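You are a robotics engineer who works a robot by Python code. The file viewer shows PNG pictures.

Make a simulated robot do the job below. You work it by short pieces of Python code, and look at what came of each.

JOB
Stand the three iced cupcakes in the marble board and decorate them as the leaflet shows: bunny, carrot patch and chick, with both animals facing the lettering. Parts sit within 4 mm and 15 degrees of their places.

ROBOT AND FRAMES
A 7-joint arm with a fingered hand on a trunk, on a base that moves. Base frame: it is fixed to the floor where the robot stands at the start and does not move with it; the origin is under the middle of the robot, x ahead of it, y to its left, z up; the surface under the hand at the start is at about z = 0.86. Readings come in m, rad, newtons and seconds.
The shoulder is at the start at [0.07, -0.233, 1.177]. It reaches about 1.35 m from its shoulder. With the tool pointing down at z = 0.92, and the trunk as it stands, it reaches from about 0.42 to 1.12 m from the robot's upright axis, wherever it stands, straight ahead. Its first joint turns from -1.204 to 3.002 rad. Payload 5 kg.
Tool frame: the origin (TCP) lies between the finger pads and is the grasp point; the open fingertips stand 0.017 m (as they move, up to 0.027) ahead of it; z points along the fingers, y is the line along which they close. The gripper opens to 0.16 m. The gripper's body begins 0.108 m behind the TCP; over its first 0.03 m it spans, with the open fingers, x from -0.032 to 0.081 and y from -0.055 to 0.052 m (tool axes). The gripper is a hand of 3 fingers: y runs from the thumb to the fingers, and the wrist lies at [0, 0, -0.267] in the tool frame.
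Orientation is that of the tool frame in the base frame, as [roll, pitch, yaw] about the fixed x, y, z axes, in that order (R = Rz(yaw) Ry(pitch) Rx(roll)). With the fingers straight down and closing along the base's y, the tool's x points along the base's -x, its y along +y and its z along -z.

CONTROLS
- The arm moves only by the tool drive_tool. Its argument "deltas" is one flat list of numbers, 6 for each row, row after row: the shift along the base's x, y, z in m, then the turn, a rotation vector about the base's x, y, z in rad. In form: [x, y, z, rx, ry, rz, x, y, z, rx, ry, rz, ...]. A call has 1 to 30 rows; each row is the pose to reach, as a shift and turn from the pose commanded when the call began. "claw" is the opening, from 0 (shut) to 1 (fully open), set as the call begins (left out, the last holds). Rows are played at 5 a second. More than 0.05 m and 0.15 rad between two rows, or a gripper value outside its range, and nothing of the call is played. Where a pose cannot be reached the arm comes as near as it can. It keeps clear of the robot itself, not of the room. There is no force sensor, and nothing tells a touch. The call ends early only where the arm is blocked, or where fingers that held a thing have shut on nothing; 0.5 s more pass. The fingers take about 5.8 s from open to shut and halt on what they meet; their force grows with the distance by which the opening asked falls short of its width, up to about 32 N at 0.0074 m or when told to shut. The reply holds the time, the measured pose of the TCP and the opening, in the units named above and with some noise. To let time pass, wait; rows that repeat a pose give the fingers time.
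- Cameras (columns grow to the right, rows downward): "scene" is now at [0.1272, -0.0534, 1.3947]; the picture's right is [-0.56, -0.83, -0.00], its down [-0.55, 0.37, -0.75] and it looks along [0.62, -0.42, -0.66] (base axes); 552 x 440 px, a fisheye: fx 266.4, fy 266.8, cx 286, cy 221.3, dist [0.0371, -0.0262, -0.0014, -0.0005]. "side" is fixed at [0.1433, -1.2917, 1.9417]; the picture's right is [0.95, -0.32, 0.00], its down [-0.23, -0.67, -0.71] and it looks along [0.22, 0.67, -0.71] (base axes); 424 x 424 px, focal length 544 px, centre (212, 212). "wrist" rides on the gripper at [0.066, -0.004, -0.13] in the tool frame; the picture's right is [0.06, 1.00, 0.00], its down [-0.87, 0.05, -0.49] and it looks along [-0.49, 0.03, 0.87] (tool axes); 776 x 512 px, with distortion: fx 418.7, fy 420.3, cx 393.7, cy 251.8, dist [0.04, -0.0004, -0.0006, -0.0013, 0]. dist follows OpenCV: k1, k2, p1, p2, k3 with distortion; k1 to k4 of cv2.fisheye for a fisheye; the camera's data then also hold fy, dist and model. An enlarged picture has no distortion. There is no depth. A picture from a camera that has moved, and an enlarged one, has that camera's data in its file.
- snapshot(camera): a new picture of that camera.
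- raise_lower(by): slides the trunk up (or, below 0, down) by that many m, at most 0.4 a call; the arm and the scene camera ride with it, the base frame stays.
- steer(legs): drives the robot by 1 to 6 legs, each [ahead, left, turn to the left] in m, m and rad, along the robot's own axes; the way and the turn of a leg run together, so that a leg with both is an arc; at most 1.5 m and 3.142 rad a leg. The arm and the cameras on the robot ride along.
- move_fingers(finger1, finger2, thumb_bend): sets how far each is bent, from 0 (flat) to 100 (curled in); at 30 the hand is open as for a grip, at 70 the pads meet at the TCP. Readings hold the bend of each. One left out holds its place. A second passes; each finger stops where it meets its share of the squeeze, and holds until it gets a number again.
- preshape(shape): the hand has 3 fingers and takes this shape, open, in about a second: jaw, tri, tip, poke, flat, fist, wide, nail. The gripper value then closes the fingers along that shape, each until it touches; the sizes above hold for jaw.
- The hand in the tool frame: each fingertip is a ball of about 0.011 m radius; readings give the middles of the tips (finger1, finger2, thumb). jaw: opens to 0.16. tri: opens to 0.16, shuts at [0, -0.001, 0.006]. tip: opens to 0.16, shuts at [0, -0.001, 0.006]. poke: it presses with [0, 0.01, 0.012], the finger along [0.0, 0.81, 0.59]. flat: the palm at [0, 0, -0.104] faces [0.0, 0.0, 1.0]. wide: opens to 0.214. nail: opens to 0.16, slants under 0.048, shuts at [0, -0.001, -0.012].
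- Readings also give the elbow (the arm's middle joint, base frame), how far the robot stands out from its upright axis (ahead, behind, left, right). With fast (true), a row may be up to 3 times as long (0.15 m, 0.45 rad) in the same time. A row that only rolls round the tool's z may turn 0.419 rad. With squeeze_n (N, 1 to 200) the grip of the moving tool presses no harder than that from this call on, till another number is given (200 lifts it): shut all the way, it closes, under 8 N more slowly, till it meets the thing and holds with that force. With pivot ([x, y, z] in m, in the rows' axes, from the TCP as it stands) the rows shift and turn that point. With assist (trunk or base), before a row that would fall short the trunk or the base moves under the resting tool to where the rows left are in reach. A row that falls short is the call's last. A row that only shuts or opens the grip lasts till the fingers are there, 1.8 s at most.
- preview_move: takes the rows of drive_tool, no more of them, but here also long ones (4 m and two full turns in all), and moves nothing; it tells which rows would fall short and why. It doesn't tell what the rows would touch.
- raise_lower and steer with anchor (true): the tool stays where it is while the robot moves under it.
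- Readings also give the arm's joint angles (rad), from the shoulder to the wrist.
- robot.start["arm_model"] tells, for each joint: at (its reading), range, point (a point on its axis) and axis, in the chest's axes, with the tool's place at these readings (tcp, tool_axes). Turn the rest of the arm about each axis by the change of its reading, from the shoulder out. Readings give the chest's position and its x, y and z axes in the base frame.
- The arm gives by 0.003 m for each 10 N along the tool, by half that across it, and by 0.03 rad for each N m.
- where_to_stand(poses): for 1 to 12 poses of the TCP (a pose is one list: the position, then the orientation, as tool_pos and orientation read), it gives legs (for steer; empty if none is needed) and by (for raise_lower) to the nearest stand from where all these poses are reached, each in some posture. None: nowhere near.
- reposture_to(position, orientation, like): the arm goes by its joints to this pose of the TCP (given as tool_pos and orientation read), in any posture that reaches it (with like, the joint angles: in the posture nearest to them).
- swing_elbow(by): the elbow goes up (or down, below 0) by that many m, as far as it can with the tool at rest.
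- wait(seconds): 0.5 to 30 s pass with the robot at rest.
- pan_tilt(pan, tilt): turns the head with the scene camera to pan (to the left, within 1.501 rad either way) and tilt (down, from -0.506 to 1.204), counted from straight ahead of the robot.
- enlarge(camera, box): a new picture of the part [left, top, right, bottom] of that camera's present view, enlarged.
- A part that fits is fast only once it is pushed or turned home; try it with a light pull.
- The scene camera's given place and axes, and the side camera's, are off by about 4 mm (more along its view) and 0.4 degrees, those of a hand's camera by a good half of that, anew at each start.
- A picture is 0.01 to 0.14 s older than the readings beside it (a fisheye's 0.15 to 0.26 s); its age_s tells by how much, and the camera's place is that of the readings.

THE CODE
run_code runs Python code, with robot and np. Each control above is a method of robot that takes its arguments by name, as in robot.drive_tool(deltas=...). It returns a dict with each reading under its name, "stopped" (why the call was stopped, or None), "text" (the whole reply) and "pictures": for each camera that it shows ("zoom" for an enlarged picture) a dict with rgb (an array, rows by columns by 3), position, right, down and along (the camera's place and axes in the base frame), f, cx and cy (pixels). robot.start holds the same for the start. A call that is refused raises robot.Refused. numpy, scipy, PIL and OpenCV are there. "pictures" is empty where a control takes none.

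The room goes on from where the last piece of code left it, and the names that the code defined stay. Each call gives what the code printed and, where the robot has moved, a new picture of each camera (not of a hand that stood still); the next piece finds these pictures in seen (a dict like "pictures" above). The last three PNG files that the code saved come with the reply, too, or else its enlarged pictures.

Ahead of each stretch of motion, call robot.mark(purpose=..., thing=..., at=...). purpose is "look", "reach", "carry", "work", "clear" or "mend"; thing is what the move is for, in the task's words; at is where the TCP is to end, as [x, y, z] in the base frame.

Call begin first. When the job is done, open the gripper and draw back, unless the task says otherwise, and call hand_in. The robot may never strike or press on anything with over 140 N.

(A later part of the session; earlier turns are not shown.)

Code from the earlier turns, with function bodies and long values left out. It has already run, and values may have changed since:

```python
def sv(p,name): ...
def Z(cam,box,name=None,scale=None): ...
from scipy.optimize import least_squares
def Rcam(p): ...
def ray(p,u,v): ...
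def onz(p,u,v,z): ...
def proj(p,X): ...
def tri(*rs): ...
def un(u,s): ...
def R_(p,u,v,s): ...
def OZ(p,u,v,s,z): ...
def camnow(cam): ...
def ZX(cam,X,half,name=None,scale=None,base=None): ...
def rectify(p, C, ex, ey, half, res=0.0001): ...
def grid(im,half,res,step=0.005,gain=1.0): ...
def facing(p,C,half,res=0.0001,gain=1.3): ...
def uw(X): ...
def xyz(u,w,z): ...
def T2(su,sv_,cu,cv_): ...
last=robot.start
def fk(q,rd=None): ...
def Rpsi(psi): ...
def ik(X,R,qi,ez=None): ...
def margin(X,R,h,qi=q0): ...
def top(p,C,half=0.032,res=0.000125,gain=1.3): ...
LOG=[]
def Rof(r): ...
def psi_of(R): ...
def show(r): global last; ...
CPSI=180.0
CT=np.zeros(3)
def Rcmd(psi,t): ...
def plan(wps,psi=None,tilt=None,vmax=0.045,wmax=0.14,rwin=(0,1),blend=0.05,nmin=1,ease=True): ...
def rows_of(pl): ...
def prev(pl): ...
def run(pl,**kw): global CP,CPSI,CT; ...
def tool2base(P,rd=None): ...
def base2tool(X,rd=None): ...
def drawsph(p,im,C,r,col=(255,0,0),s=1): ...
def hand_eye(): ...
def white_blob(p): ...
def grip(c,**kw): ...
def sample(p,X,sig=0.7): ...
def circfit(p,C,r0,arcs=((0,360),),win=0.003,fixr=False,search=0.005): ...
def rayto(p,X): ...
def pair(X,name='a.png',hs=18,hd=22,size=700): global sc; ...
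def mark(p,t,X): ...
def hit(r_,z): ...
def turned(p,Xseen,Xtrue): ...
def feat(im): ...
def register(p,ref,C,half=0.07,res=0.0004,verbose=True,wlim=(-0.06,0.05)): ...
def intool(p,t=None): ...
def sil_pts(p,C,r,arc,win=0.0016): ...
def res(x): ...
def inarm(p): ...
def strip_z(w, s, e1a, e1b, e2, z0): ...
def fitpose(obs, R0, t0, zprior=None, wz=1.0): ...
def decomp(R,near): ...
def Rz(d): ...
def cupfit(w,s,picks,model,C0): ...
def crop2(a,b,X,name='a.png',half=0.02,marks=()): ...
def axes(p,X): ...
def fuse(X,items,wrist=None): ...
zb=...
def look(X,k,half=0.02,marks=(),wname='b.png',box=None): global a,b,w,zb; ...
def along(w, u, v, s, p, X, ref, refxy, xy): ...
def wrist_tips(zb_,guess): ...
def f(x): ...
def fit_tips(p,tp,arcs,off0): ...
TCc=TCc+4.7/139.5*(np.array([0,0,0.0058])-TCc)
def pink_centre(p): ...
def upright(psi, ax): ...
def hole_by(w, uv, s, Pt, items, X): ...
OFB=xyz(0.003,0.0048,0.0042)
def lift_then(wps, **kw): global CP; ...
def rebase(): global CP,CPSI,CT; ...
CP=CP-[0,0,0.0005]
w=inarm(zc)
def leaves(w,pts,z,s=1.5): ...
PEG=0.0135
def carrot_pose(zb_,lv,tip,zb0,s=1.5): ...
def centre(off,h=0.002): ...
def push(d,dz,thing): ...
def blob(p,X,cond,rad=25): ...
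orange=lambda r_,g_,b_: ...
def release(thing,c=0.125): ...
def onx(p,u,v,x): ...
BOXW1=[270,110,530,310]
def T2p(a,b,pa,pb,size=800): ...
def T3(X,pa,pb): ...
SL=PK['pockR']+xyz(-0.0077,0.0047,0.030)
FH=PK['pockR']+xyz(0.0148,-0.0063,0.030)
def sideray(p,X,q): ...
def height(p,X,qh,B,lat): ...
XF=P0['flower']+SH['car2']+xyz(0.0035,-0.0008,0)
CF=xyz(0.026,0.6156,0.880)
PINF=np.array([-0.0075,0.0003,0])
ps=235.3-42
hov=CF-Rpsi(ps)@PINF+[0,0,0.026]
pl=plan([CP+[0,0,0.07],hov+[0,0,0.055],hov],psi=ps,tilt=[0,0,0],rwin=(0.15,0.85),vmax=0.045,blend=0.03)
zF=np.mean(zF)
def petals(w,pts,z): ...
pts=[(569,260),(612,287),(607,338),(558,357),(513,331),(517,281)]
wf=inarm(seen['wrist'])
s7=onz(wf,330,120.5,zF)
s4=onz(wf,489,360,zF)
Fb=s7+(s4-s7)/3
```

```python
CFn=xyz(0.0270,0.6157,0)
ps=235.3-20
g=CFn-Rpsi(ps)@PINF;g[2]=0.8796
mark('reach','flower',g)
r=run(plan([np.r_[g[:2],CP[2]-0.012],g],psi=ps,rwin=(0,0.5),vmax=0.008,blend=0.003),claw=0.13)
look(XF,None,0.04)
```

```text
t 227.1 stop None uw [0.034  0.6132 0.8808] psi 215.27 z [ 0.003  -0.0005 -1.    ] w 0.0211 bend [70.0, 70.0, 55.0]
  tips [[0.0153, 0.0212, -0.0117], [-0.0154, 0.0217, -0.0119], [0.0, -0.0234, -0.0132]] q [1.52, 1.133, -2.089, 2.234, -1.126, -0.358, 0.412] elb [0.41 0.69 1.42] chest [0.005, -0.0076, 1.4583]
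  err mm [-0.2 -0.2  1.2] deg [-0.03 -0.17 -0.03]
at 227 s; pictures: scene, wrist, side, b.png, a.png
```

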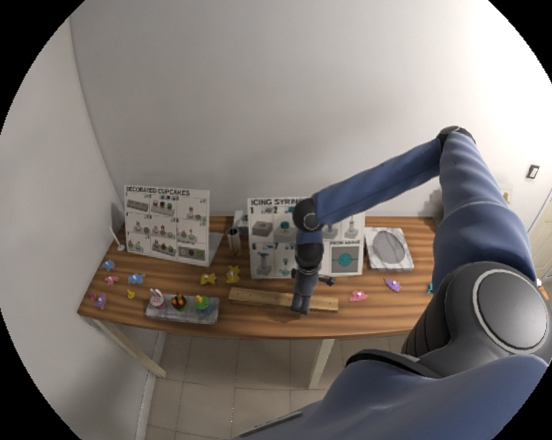

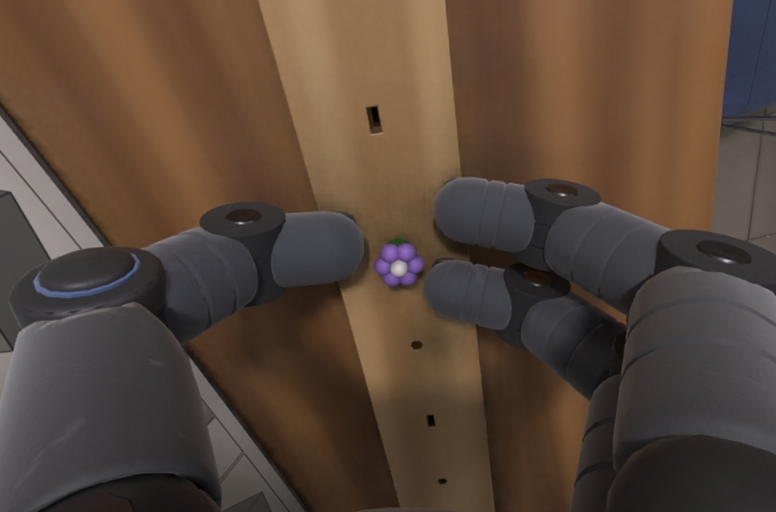

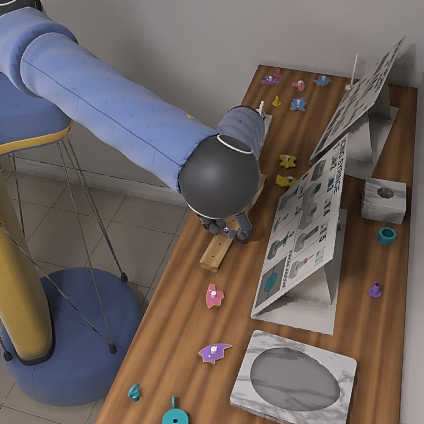

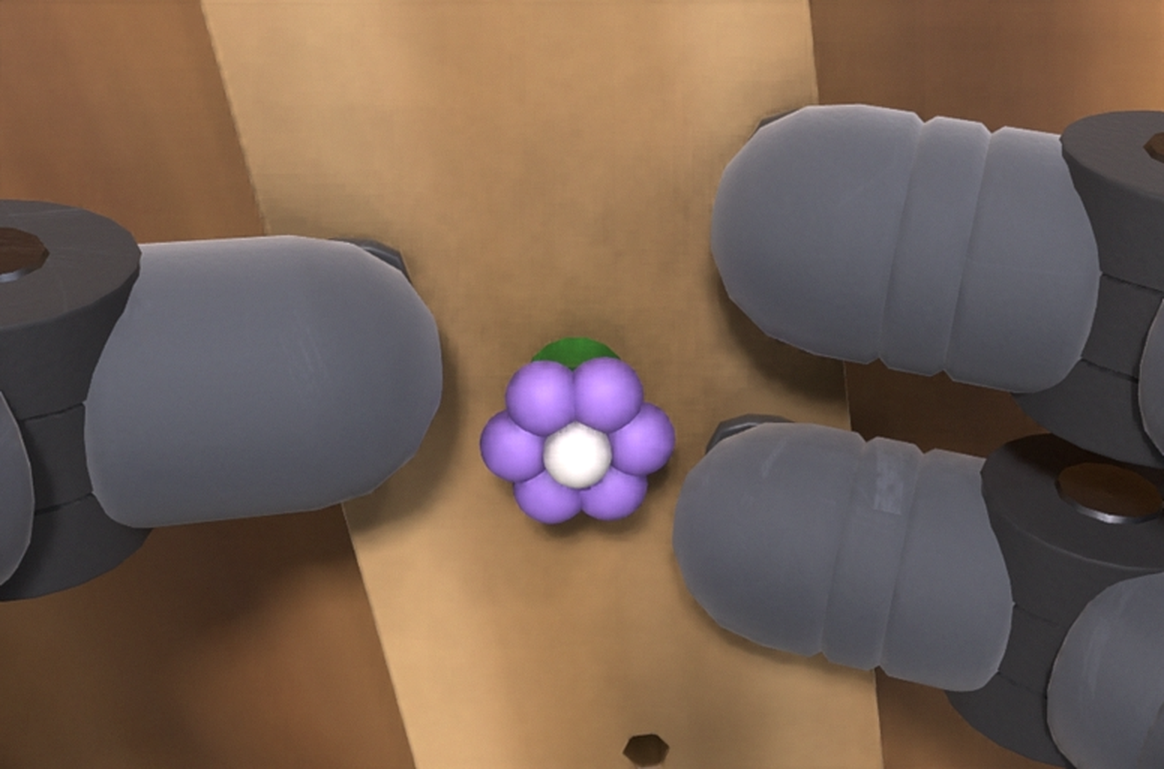

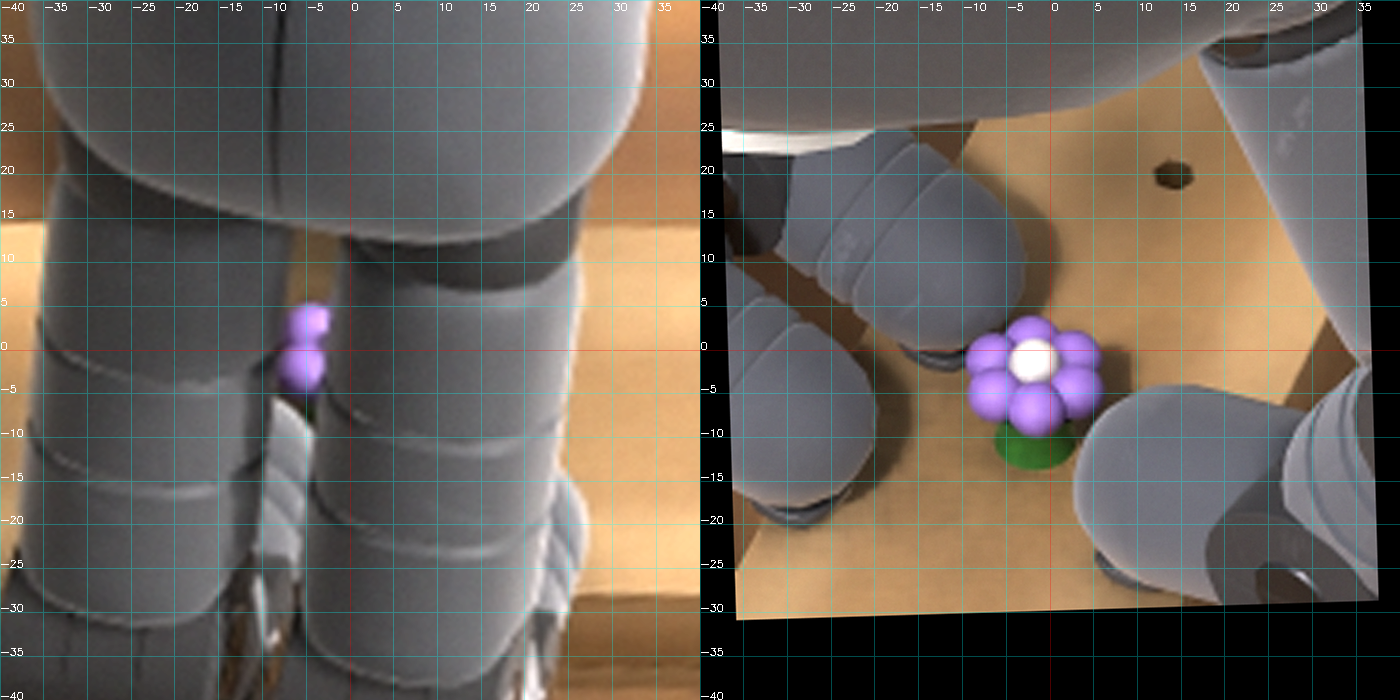

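```python
wt=intool(zb,TCc);zpreF=zb
zb0=[strip_z(wt,1.5,(199,0),(415,768),(808,0),0.002),strip_z(wt,1.5,(199,0),(415,768),(886,768),0.002)];print(zb0);zb0=np.mean(zb0)
ptsF=[(542,397),(607,393),(640,438),(612,486),(549,489),(516,445)]
L=np.array([OZ(wt,u,v,1.5,zb0-0.0112) for u,v in ptsF]);print(L.mean(0),'white',OZ(wt,577,455,1.5,zb0-0.0135),'base',OZ(wt,576,337,1.5,zb0)-[0.0047,0,0])
print('th',OZ(wt,299,376,1.5,-0.0135),'f2',OZ(wt,791,537,1.5,-0.0115))
```

```text
[np.float64(0.0016234599454233722), np.float64(0.00019608437660734168)]
[-0.0063  0.0008 -0.0103] white [-0.0062  0.0007 -0.0126] base [-0.0067  0.0005  0.0009]
th [ 0.0005 -0.0224 -0.0135] f2 [-0.0141  0.0201 -0.0115]
at 227 s; pictures: none, as the robot has not moved
```

```python
zb0=0.0015
g=CP+Rpsi(CPSI)@np.array([0.0007,0.0002,0])
r=run([(g,CPSI,CT),(g,CPSI,CT)],claw=0,squeeze_n=6.5)
look(XF,None,0.04)
```

```text
t 229.0 stop None uw [0.0339 0.614  0.8799] psi 215.04 z [ 0.0013 -0.0022 -1.    ] w 0.0051 bend [76.0, 73.0, 59.0]
  tips [[0.0148, 0.0066, -0.0136], [-0.0152, 0.0151, -0.0114], [0.0, -0.0159, -0.013]] q [1.518, 1.134, -2.089, 2.236, -1.124, -0.36, 0.412] elb [0.41 0.69 1.42] chest [0.0051, -0.0076, 1.4583]
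  err mm [-0.8  1.   0.3] deg [-0.13 -0.08 -0.26]
at 229 s; pictures: scene, wrist, side, b.png, a.png
```

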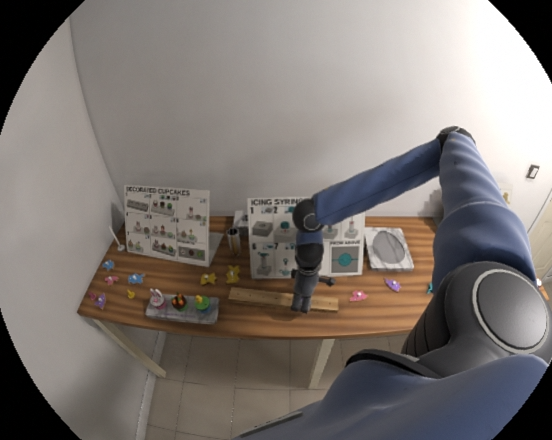

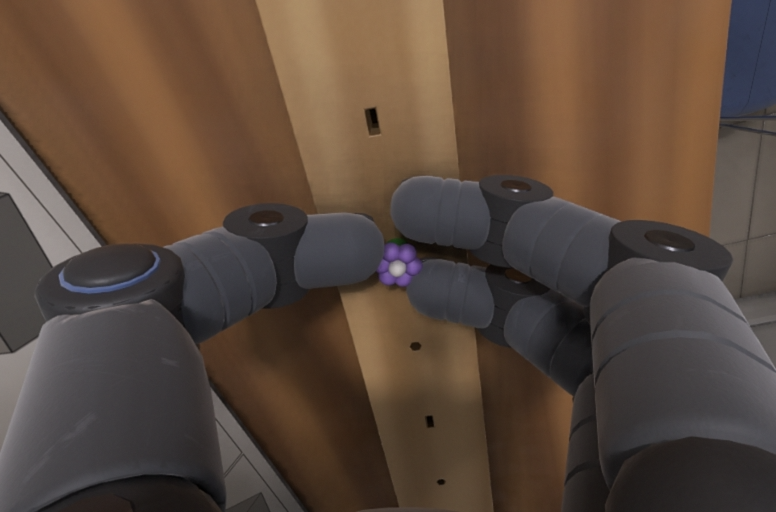

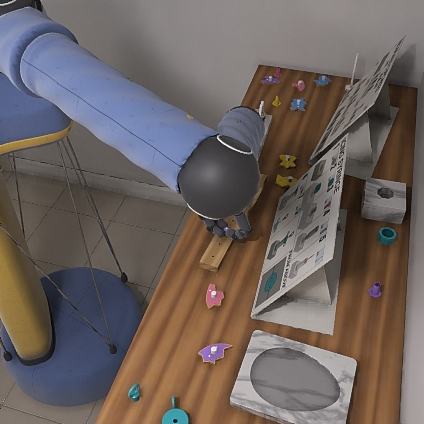

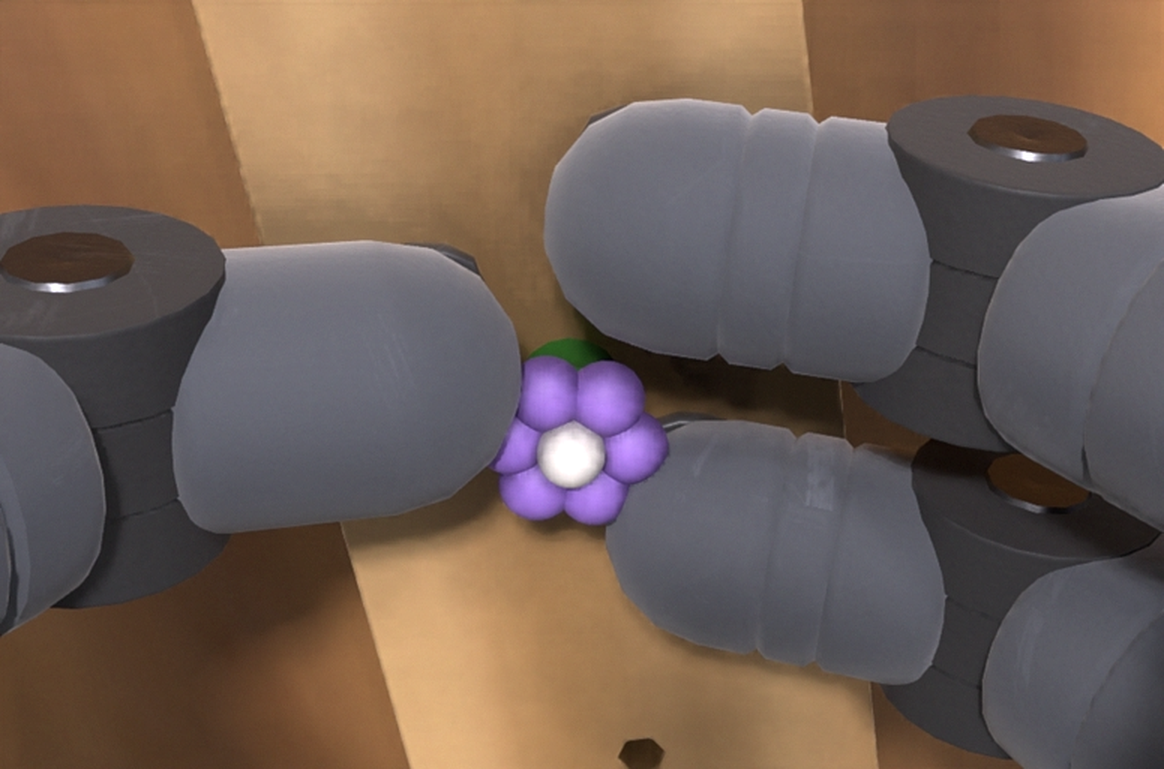

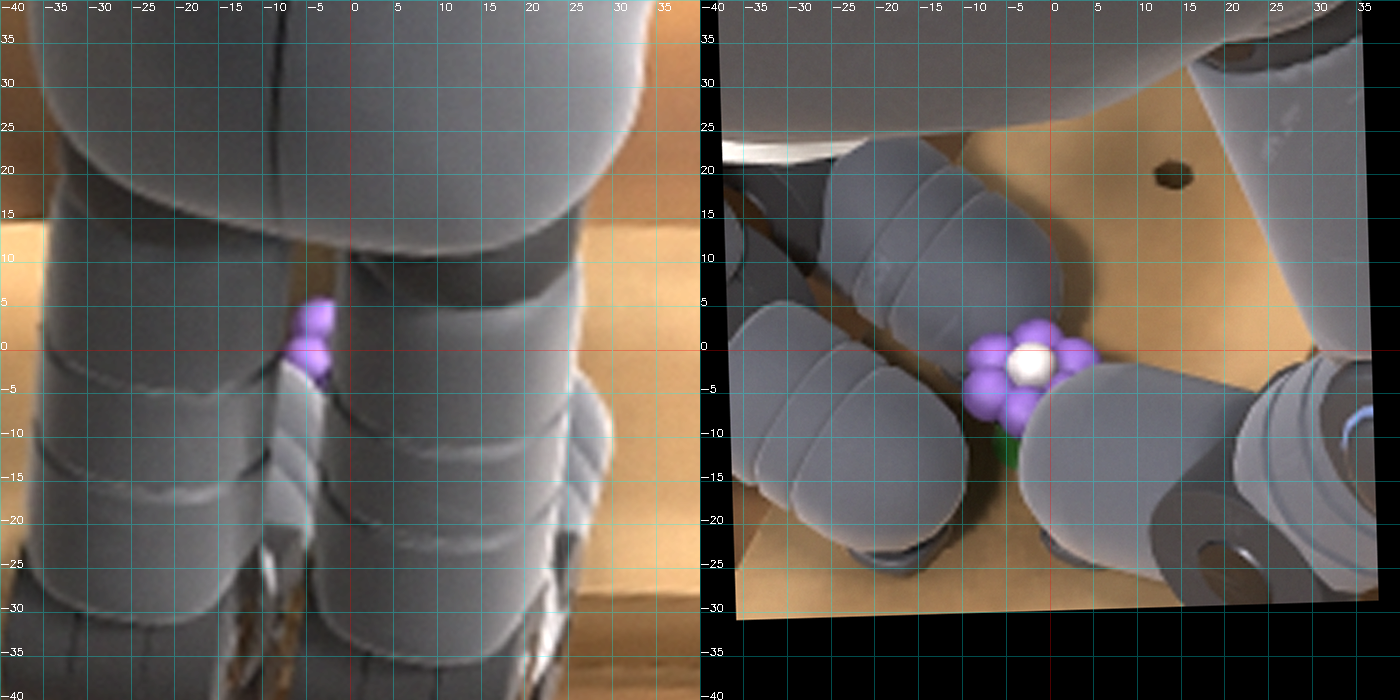

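```python
PF=np.array([-0.0066,0.0002,0])
pc=CP+Rpsi(CPSI)@PF
FH2=FH+xyz(-0.0005,0.0002,0)
mark('carry','flower',FH2-OFB+[0,0,0.002])
rows=[(pc+[0,0,h_]-Rpsi(CPSI+d_)@PF,CPSI+d_,CT) for h_,d_ in ((0.002,2),(0.0045,6),(0.007,10),(0.010,14),(0.0135,18),(0.018,22))]
r=run(rows)
look(XF,None,0.04)
```

```text
t 230.6 stop None uw [0.0341 0.6157 0.8973] psi 237.50 z [-0.0028 -0.0047 -1.    ] w 0.0039 bend [76.0, 72.0, 60.0]
  tips [[0.0148, 0.0066, -0.0136], [-0.0149, 0.0153, -0.0116], [-0.0011, -0.0148, -0.0132]] q [1.557, 1.148, -2.094, 2.251, -1.141, -0.333, 0.028] elb [0.42 0.69 1.44] chest [0.0054, -0.008, 1.459]
  err mm [-1.   0.2 -0.3] deg [-0.27  0.16  0.2 ]
at 231 s; pictures: scene, wrist, side, b.png, a.png
```

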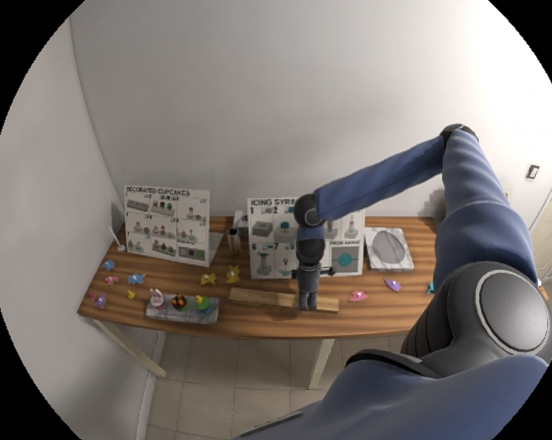

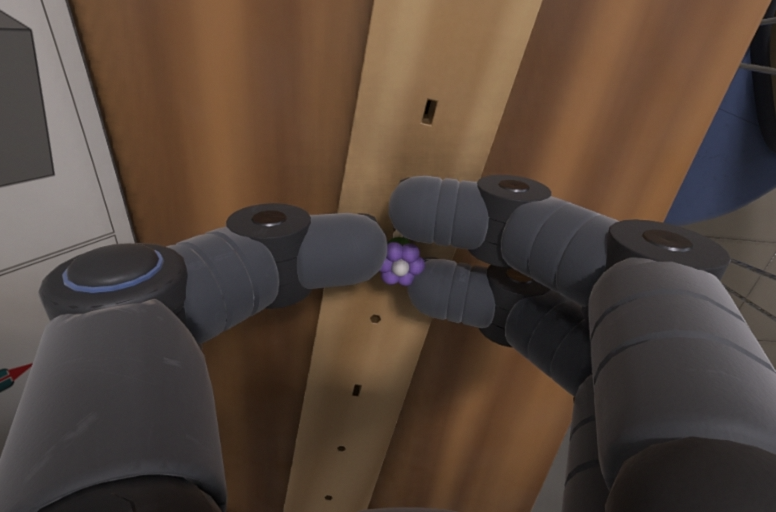

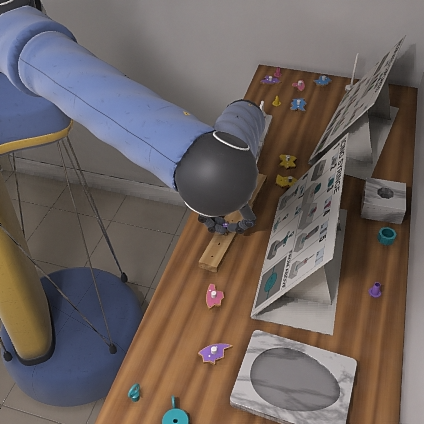

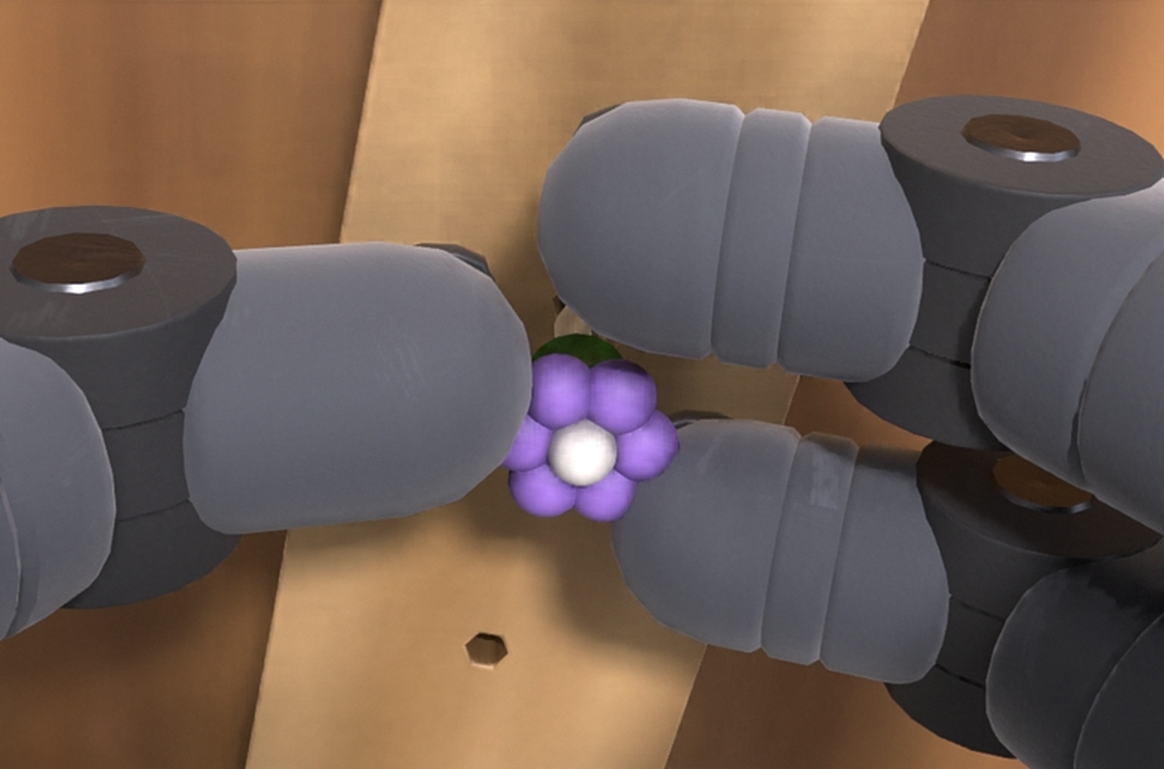

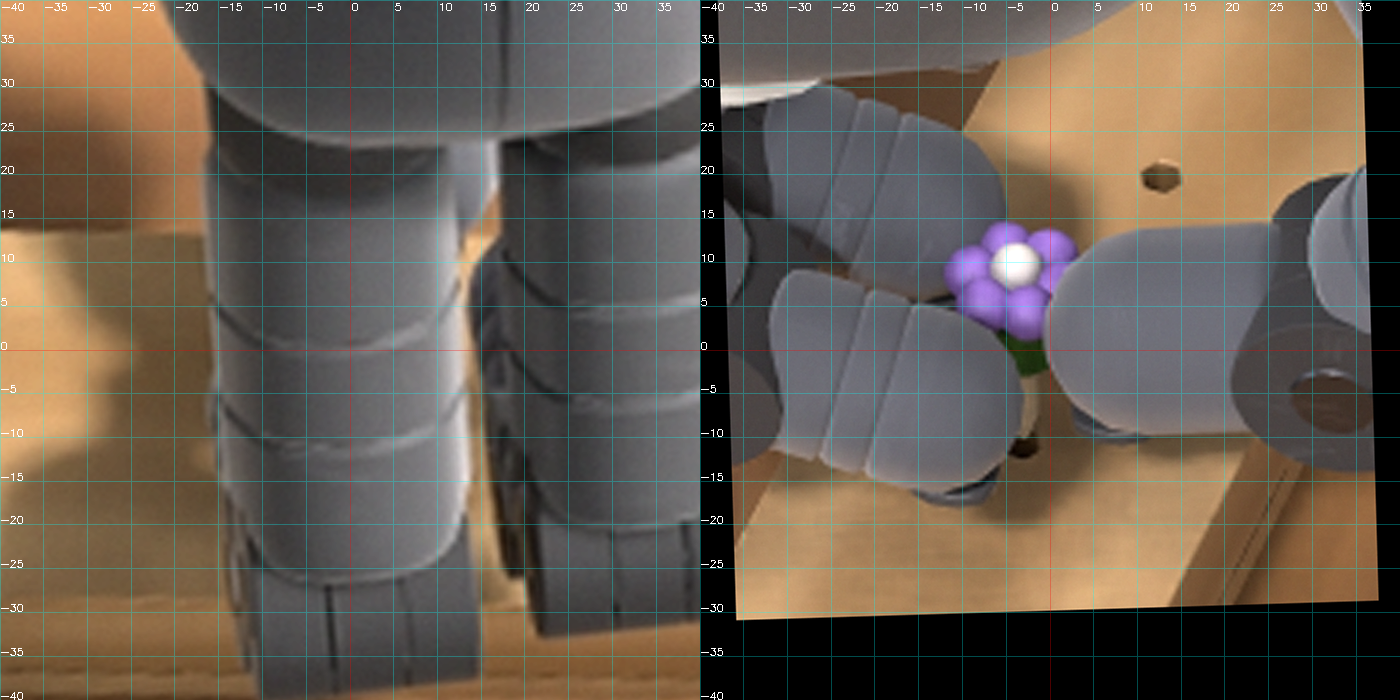

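```python
wt=intool(zb,TCc);zb1=zb0+0.0005
Lp=np.array([OZ(wt,u,v,1.5,zb1-0.0112) for u,v in [(558,388),(622,394),(646,446),(603,488),(541,483),(520,438)]]);cP=Lp.mean(0)
anP=np.degrees(np.angle(np.sum([np.exp(6j*np.arctan2(-(l-cP)[1],(l-cP)[0])) for l in Lp])))/6
Wh=OZ(wt,582,453,1.5,zb1-0.0135);Ftip=OZ(wt,572,303,1.5,zb1+PEG)
print(cP,anP,'white',Wh,'base',OZ(wt,578,334,1.5,zb1)-[0.0047,0,0],'tip',Ftip,'cone start',OZ(wt,572.5,321,1.5,zb1+0.010))
ax=(Wh-Ftip)/np.linalg.norm(Wh-Ftip);print(np.degrees(ax[:2]))
for th in (5,10,13,16,19):
    Rt=Rpsi(235.3+th);n=Rt.T@(SL-FH)+np.r_[cP[:2],0]
    print(th,'petal',(anP+th+30)%60-30,np.round(n[:2]*1000,1),'thumb',round((np.hypot(n[0]-0.0003,max(0,n[1]+0.0155))-0.0125-0.0115)*1000,1),'f2',round((np.hypot(n[0]+0.0145,min(0,n[1]-0.0145))-0.0105-0.0115)*1000,1))
```

```text
[-0.0068  0.0012 -0.0092] 26.728958516452057 white [-0.0067  0.0012 -0.0115] base [-0.007   0.0007  0.002 ] tip [-0.0058  0.0005  0.0155] cone start [-0.0061  0.0005  0.012 ]
[-1.7666  1.509 ]
5 petal -28.271041483547947 [-28.2 -11.7] thumb 4.8 f2 7.6
10 petal -23.271041483547947 [-27.  -13.5] thumb 3.4 f2 8.7
13 petal -20.271041483547947 [-26.2 -14.6] thumb 2.5 f2 9.3
16 petal -17.271041483547947 [-25.4 -15.6] thumb 1.7 f2 10.0
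19 petal -14.271041483547947 [-24.5 -16.5] thumb 0.8 f2 10.6
at 231 s; pictures: none, as the robot has not moved
```

```python
Ftip=np.array([-0.0060,0.0005,0.0155]);ax=(Wh-Ftip)/np.linalg.norm(Wh-Ftip)
ps=235.3+15;tl=upright(ps,ax);Rt=Rcmd(ps,tl)
hov=FH2-(OFB+xyz(0.0012,-0.0013,0.0003))+[0,0,0.006]-Rt@Ftip
pl=plan([CP+[0,0,0.07],hov+[0,0,0.048],hov],psi=ps,tilt=tl,rwin=(0.1,0.75),vmax=0.038,blend=0.028)
for p_ in pl: print(np.round(uw(p_[0]),3),round(p_[1]))
mark('carry','flower',hov-[0,0,0.02])
r=run(pl)
look(FH2,'pockR',0.035)
```

```text
[0.035 0.615 0.906] 237
[0.035 0.615 0.923] 237
[0.034 0.615 0.95 ] 238
[0.008 0.612 0.968] 239
[-0.028  0.608  0.97 ] 241
[-0.065  0.604  0.971] 243
[-0.101  0.6    0.972] 244
[-0.137  0.596  0.973] 246
[-0.173  0.592  0.974] 248
[-0.21   0.588  0.975] 250
[-0.246  0.584  0.976] 250
[-0.28   0.58   0.975] 250
[-0.294  0.578  0.955] 250
[-0.294  0.578  0.938] 250
[-0.294  0.578  0.93 ] 250
t 234.5 stop None uw [-0.2945  0.5774  0.9299] psi 250.28 z [-0.0158 -0.0338 -0.9993] w 0.0039 bend [76.0, 72.0, 60.0]
  tips [[0.0148, 0.0066, -0.0136], [-0.0149, 0.0153, -0.0116], [-0.0011, -0.0148, -0.0132]] q [1.576, 0.527, -1.953, 1.962, -1.189, -0.12, 0.178] elb [0.07 0.75 1.45] chest [0.0069, -0.0051, 1.4577]
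  err mm [-0.  -0.6  0.1] deg [-0.11 -0.07  0.  ]
  reg n 65 shift [-1.36  2.44] mad [0.08 0.06]
at 235 s; pictures: scene, wrist, side, b.png, a.png
```

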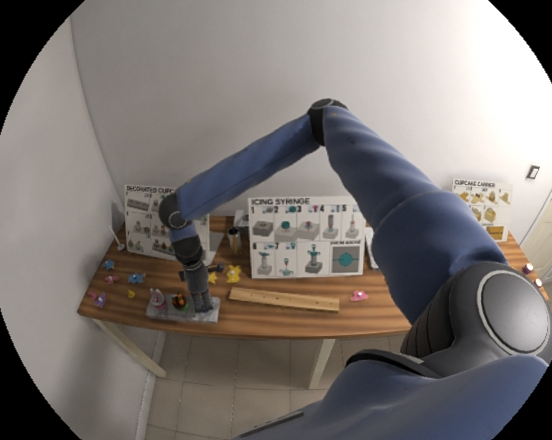

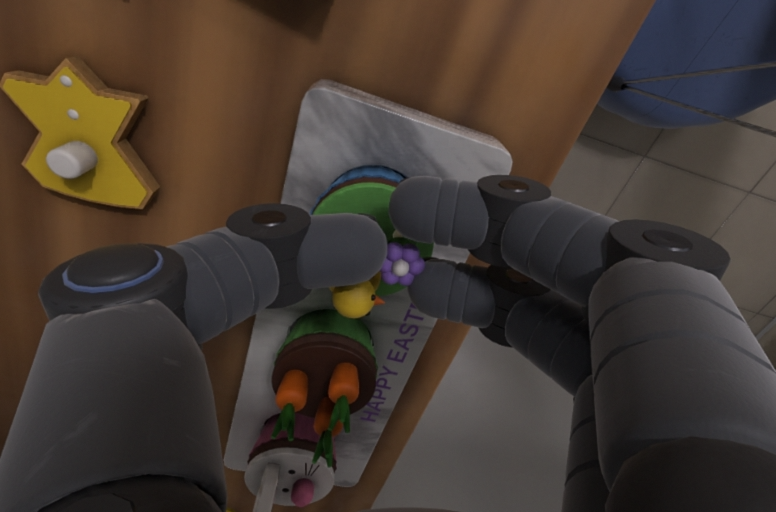

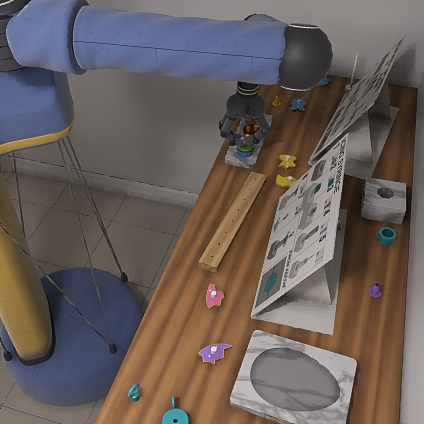

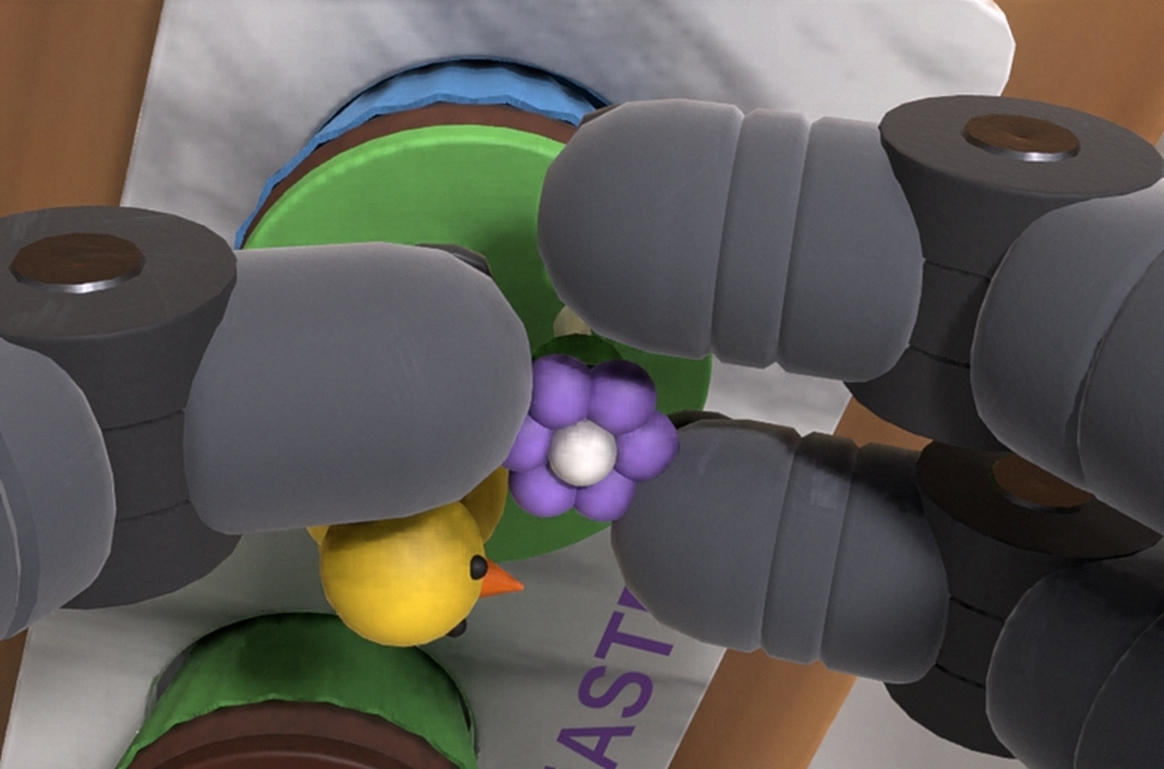

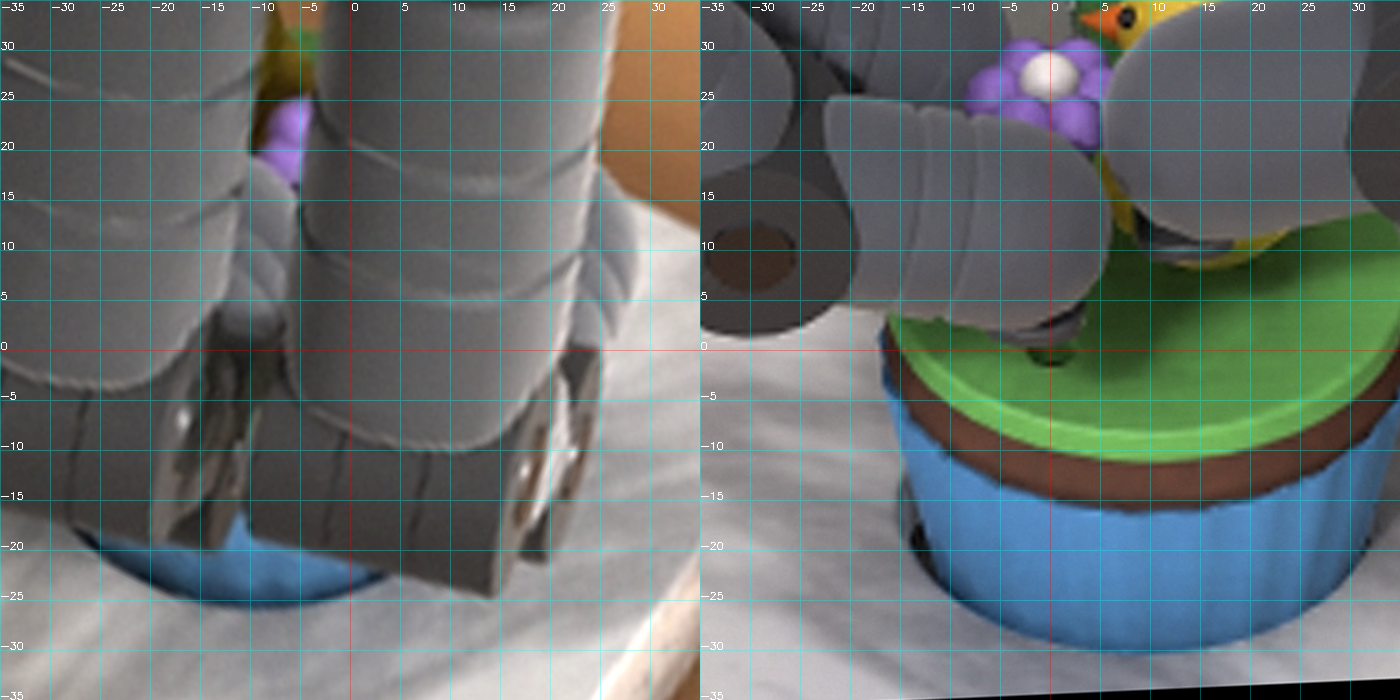

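```python
z1_=intool(Z('wrist',BOXW1),TCc)
Rold=[Rof(l) for l in LOG if l['t']==221.2][0]
zt0=0.002
vH=Rold@(OZ(z1_,734,219,1.5,zt0)-OZ(z1_,616,608,1.5,zt0-0.025));print('hole-head',uw(vH),'head r',101/1.5/z1_['f']*((OZ(z1_,616,608,1.5,zt0-0.025)-TCc)@z1_['along']))
def rimfit(p,far,near,z,sg):
    P=np.array([OZ(p,u,v,1.5,z-sg*0.003) for u,v in far]+[OZ(p,u,v,1.5,z-sg*0.0005) for u,v in near])[:,:2]
    s_=least_squares(lambda x:np.linalg.norm(P-x[:2],axis=1)-x[2],np.r_[P.mean(0),0.026]);return s_.x,np.round(s_.fun*1000,2)
x0,r0=rimfit(z1_,[(655,67),(800,106),(480,121),(400,207)],[(349,362),(431,545),(478,581),(876,518)],zt0,-1);print(x0,r0)
vR=Rold@(OZ(z1_,734,219,1.5,zt0)-np.r_[x0[:2],zt0]);print('hole-centre',uw(vR))
tipw=CP+Rof(last)@Ftip
for gap in (0.005,0.006,0.007):
    zt_=tipw[2]-gap;Hh_=OZ(w,403,565,1.5,zt_+0.025)
    x1,r1=rimfit(w,[(466,125),(560,141),(300,180),(248,240)],[(711,372),(500,561),(600,533)],zt_,1)
    print(gap,'by head',np.round(uw(tipw-Hh_-vH)*1000,2),81/1.5/w['f']*((Hh_-w['position'])@w['along']),'by rim',np.round(uw(tipw-np.r_[x1[:2],zt_]-vR)*1000,2),x1[2],r1)
```

```text
hole-head [ 0.0226 -0.0098 -0.0251] head r 0.007744068005368348
[0.0089 0.006  0.0259] [ 0.17  0.03  0.01 -0.33  0.14  0.06  0.04 -0.1 ]
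hole-centre [ 0.0144 -0.0067 -0.0001]
0.005 by head [-1.42 -0.43  5.14] 0.007602885781199224 by rim [-1.52 -0.34  5.09] 0.02592764812753201 [-0.04  0.09 -0.01  0.   -0.15 -0.14  0.23]
0.006 by head [-0.67 -0.27  6.14] 0.007664925935203606 by rim [-0.96 -0.19  6.09] 0.026104776153556584 [-0.03  0.09 -0.01  0.   -0.15 -0.14  0.23]
0.007 by head [ 0.07 -0.12  7.14] 0.007726966089207987 by rim [-0.41 -0.04  7.09] 0.026281904618794812 [-0.03  0.1  -0.01 -0.   -0.15 -0.14  0.23]
at 235 s; pictures: 690_zoom.png
```

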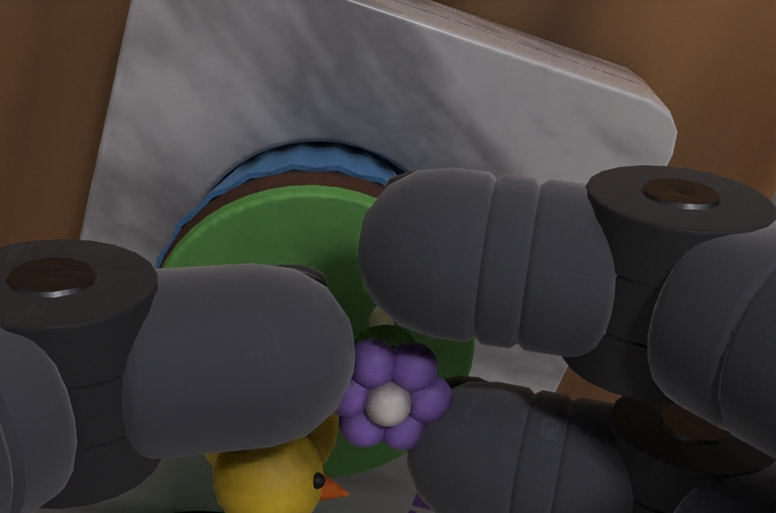

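```python
r=centre(xyz(-0.0008,-0.0002,0.0061))
look(FH2,'pockR',0.035)
```

```text
t 235.4 stop None uw [-0.293   0.5781  0.9259] psi 250.28 z [-0.0158 -0.0338 -0.9993] w 0.0039 bend [76.0, 72.0, 60.0]
  tips [[0.0148, 0.0066, -0.0136], [-0.0149, 0.0153, -0.0116], [-0.0011, -0.0148, -0.0132]] q [1.569, 0.527, -1.957, 1.958, -1.185, -0.126, 0.175] elb [0.07 0.75 1.44] chest [0.007, -0.005, 1.4577]
  err mm [ 0.6 -0.2  0.2] deg [-0.11 -0.07  0.  ]
  reg n 62 shift [-1.59  2.34] mad [0.07 0.06]
at 235 s; pictures: scene, wrist, side, b.png, a.png
```

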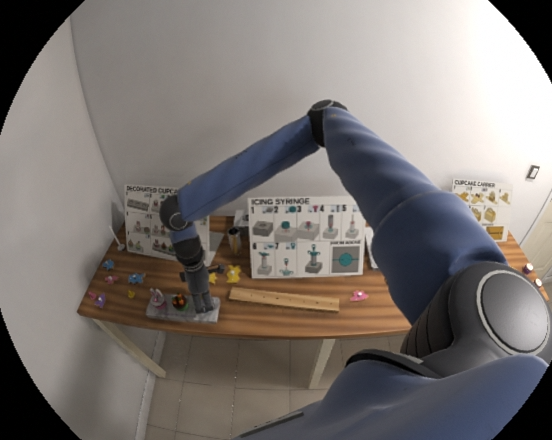

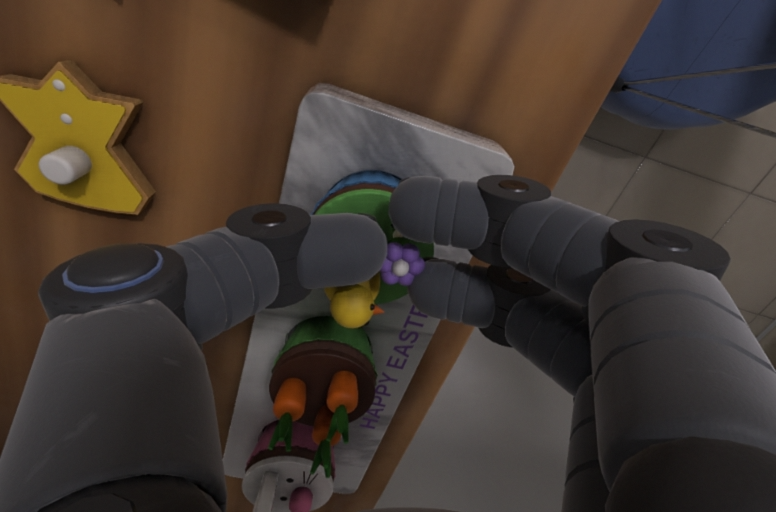

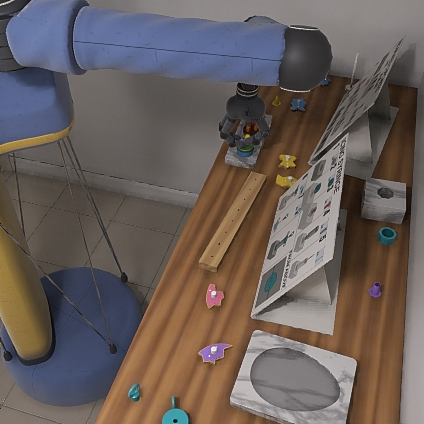

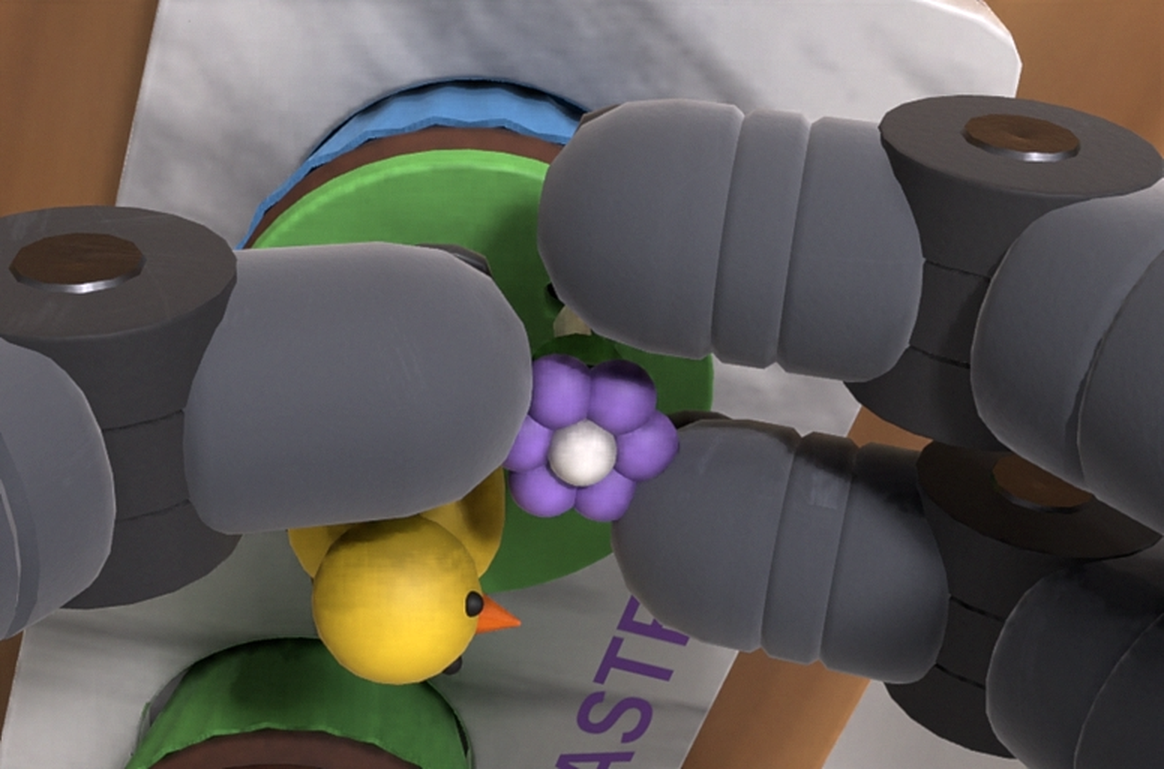

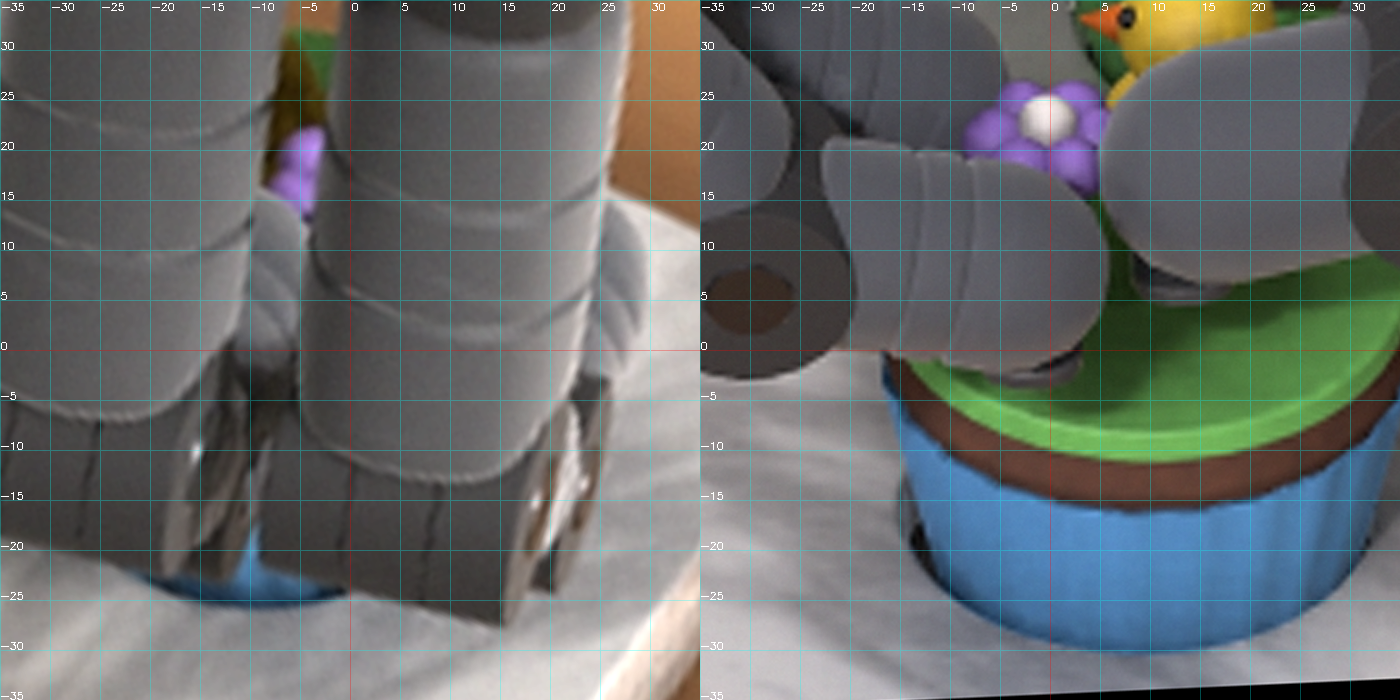

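```python
tipw=CP+Rof(last)@Ftip;zt_=tipw[2]-0.002
o1=tipw-OZ(w,396,600,1.5,zt_+0.025)-vH;o2=tipw-OZ(w,568,298,1.5,zt_);print(uw(o1)*1000,uw(o2)*1000)
d=-(o1+o2)/2*0.8;d[2]=0
assert np.linalg.norm(d)<0.0012
r=push(d,0.0168,'flower')
look(FH2,'pockR',0.035)
```

```text
[ 0.4474 -0.4     2.1439] [ 0.3997 -0.2036  2.    ]
t 237.1 stop None uw [-0.2932  0.578   0.9109] psi 250.28 z [-0.0158 -0.0338 -0.9993] w 0.0046 bend [76.0, 73.0, 59.0]
  tips [[0.0148, 0.0066, -0.0136], [-0.015, 0.0156, -0.0121], [-0.0001, -0.0149, -0.0149]] q [1.553, 0.522, -1.97, 1.943, -1.166, -0.14, 0.161] elb [0.07 0.75 1.43] chest [0.0068, -0.005, 1.4579]
  err mm [ 0.8 -0.5  2. ] deg [-0.11 -0.07  0.  ]
  reg n 46 shift [-1.64  2.32] mad [0.06 0.08]
at 237 s; pictures: scene, wrist, side, b.png, a.png
```

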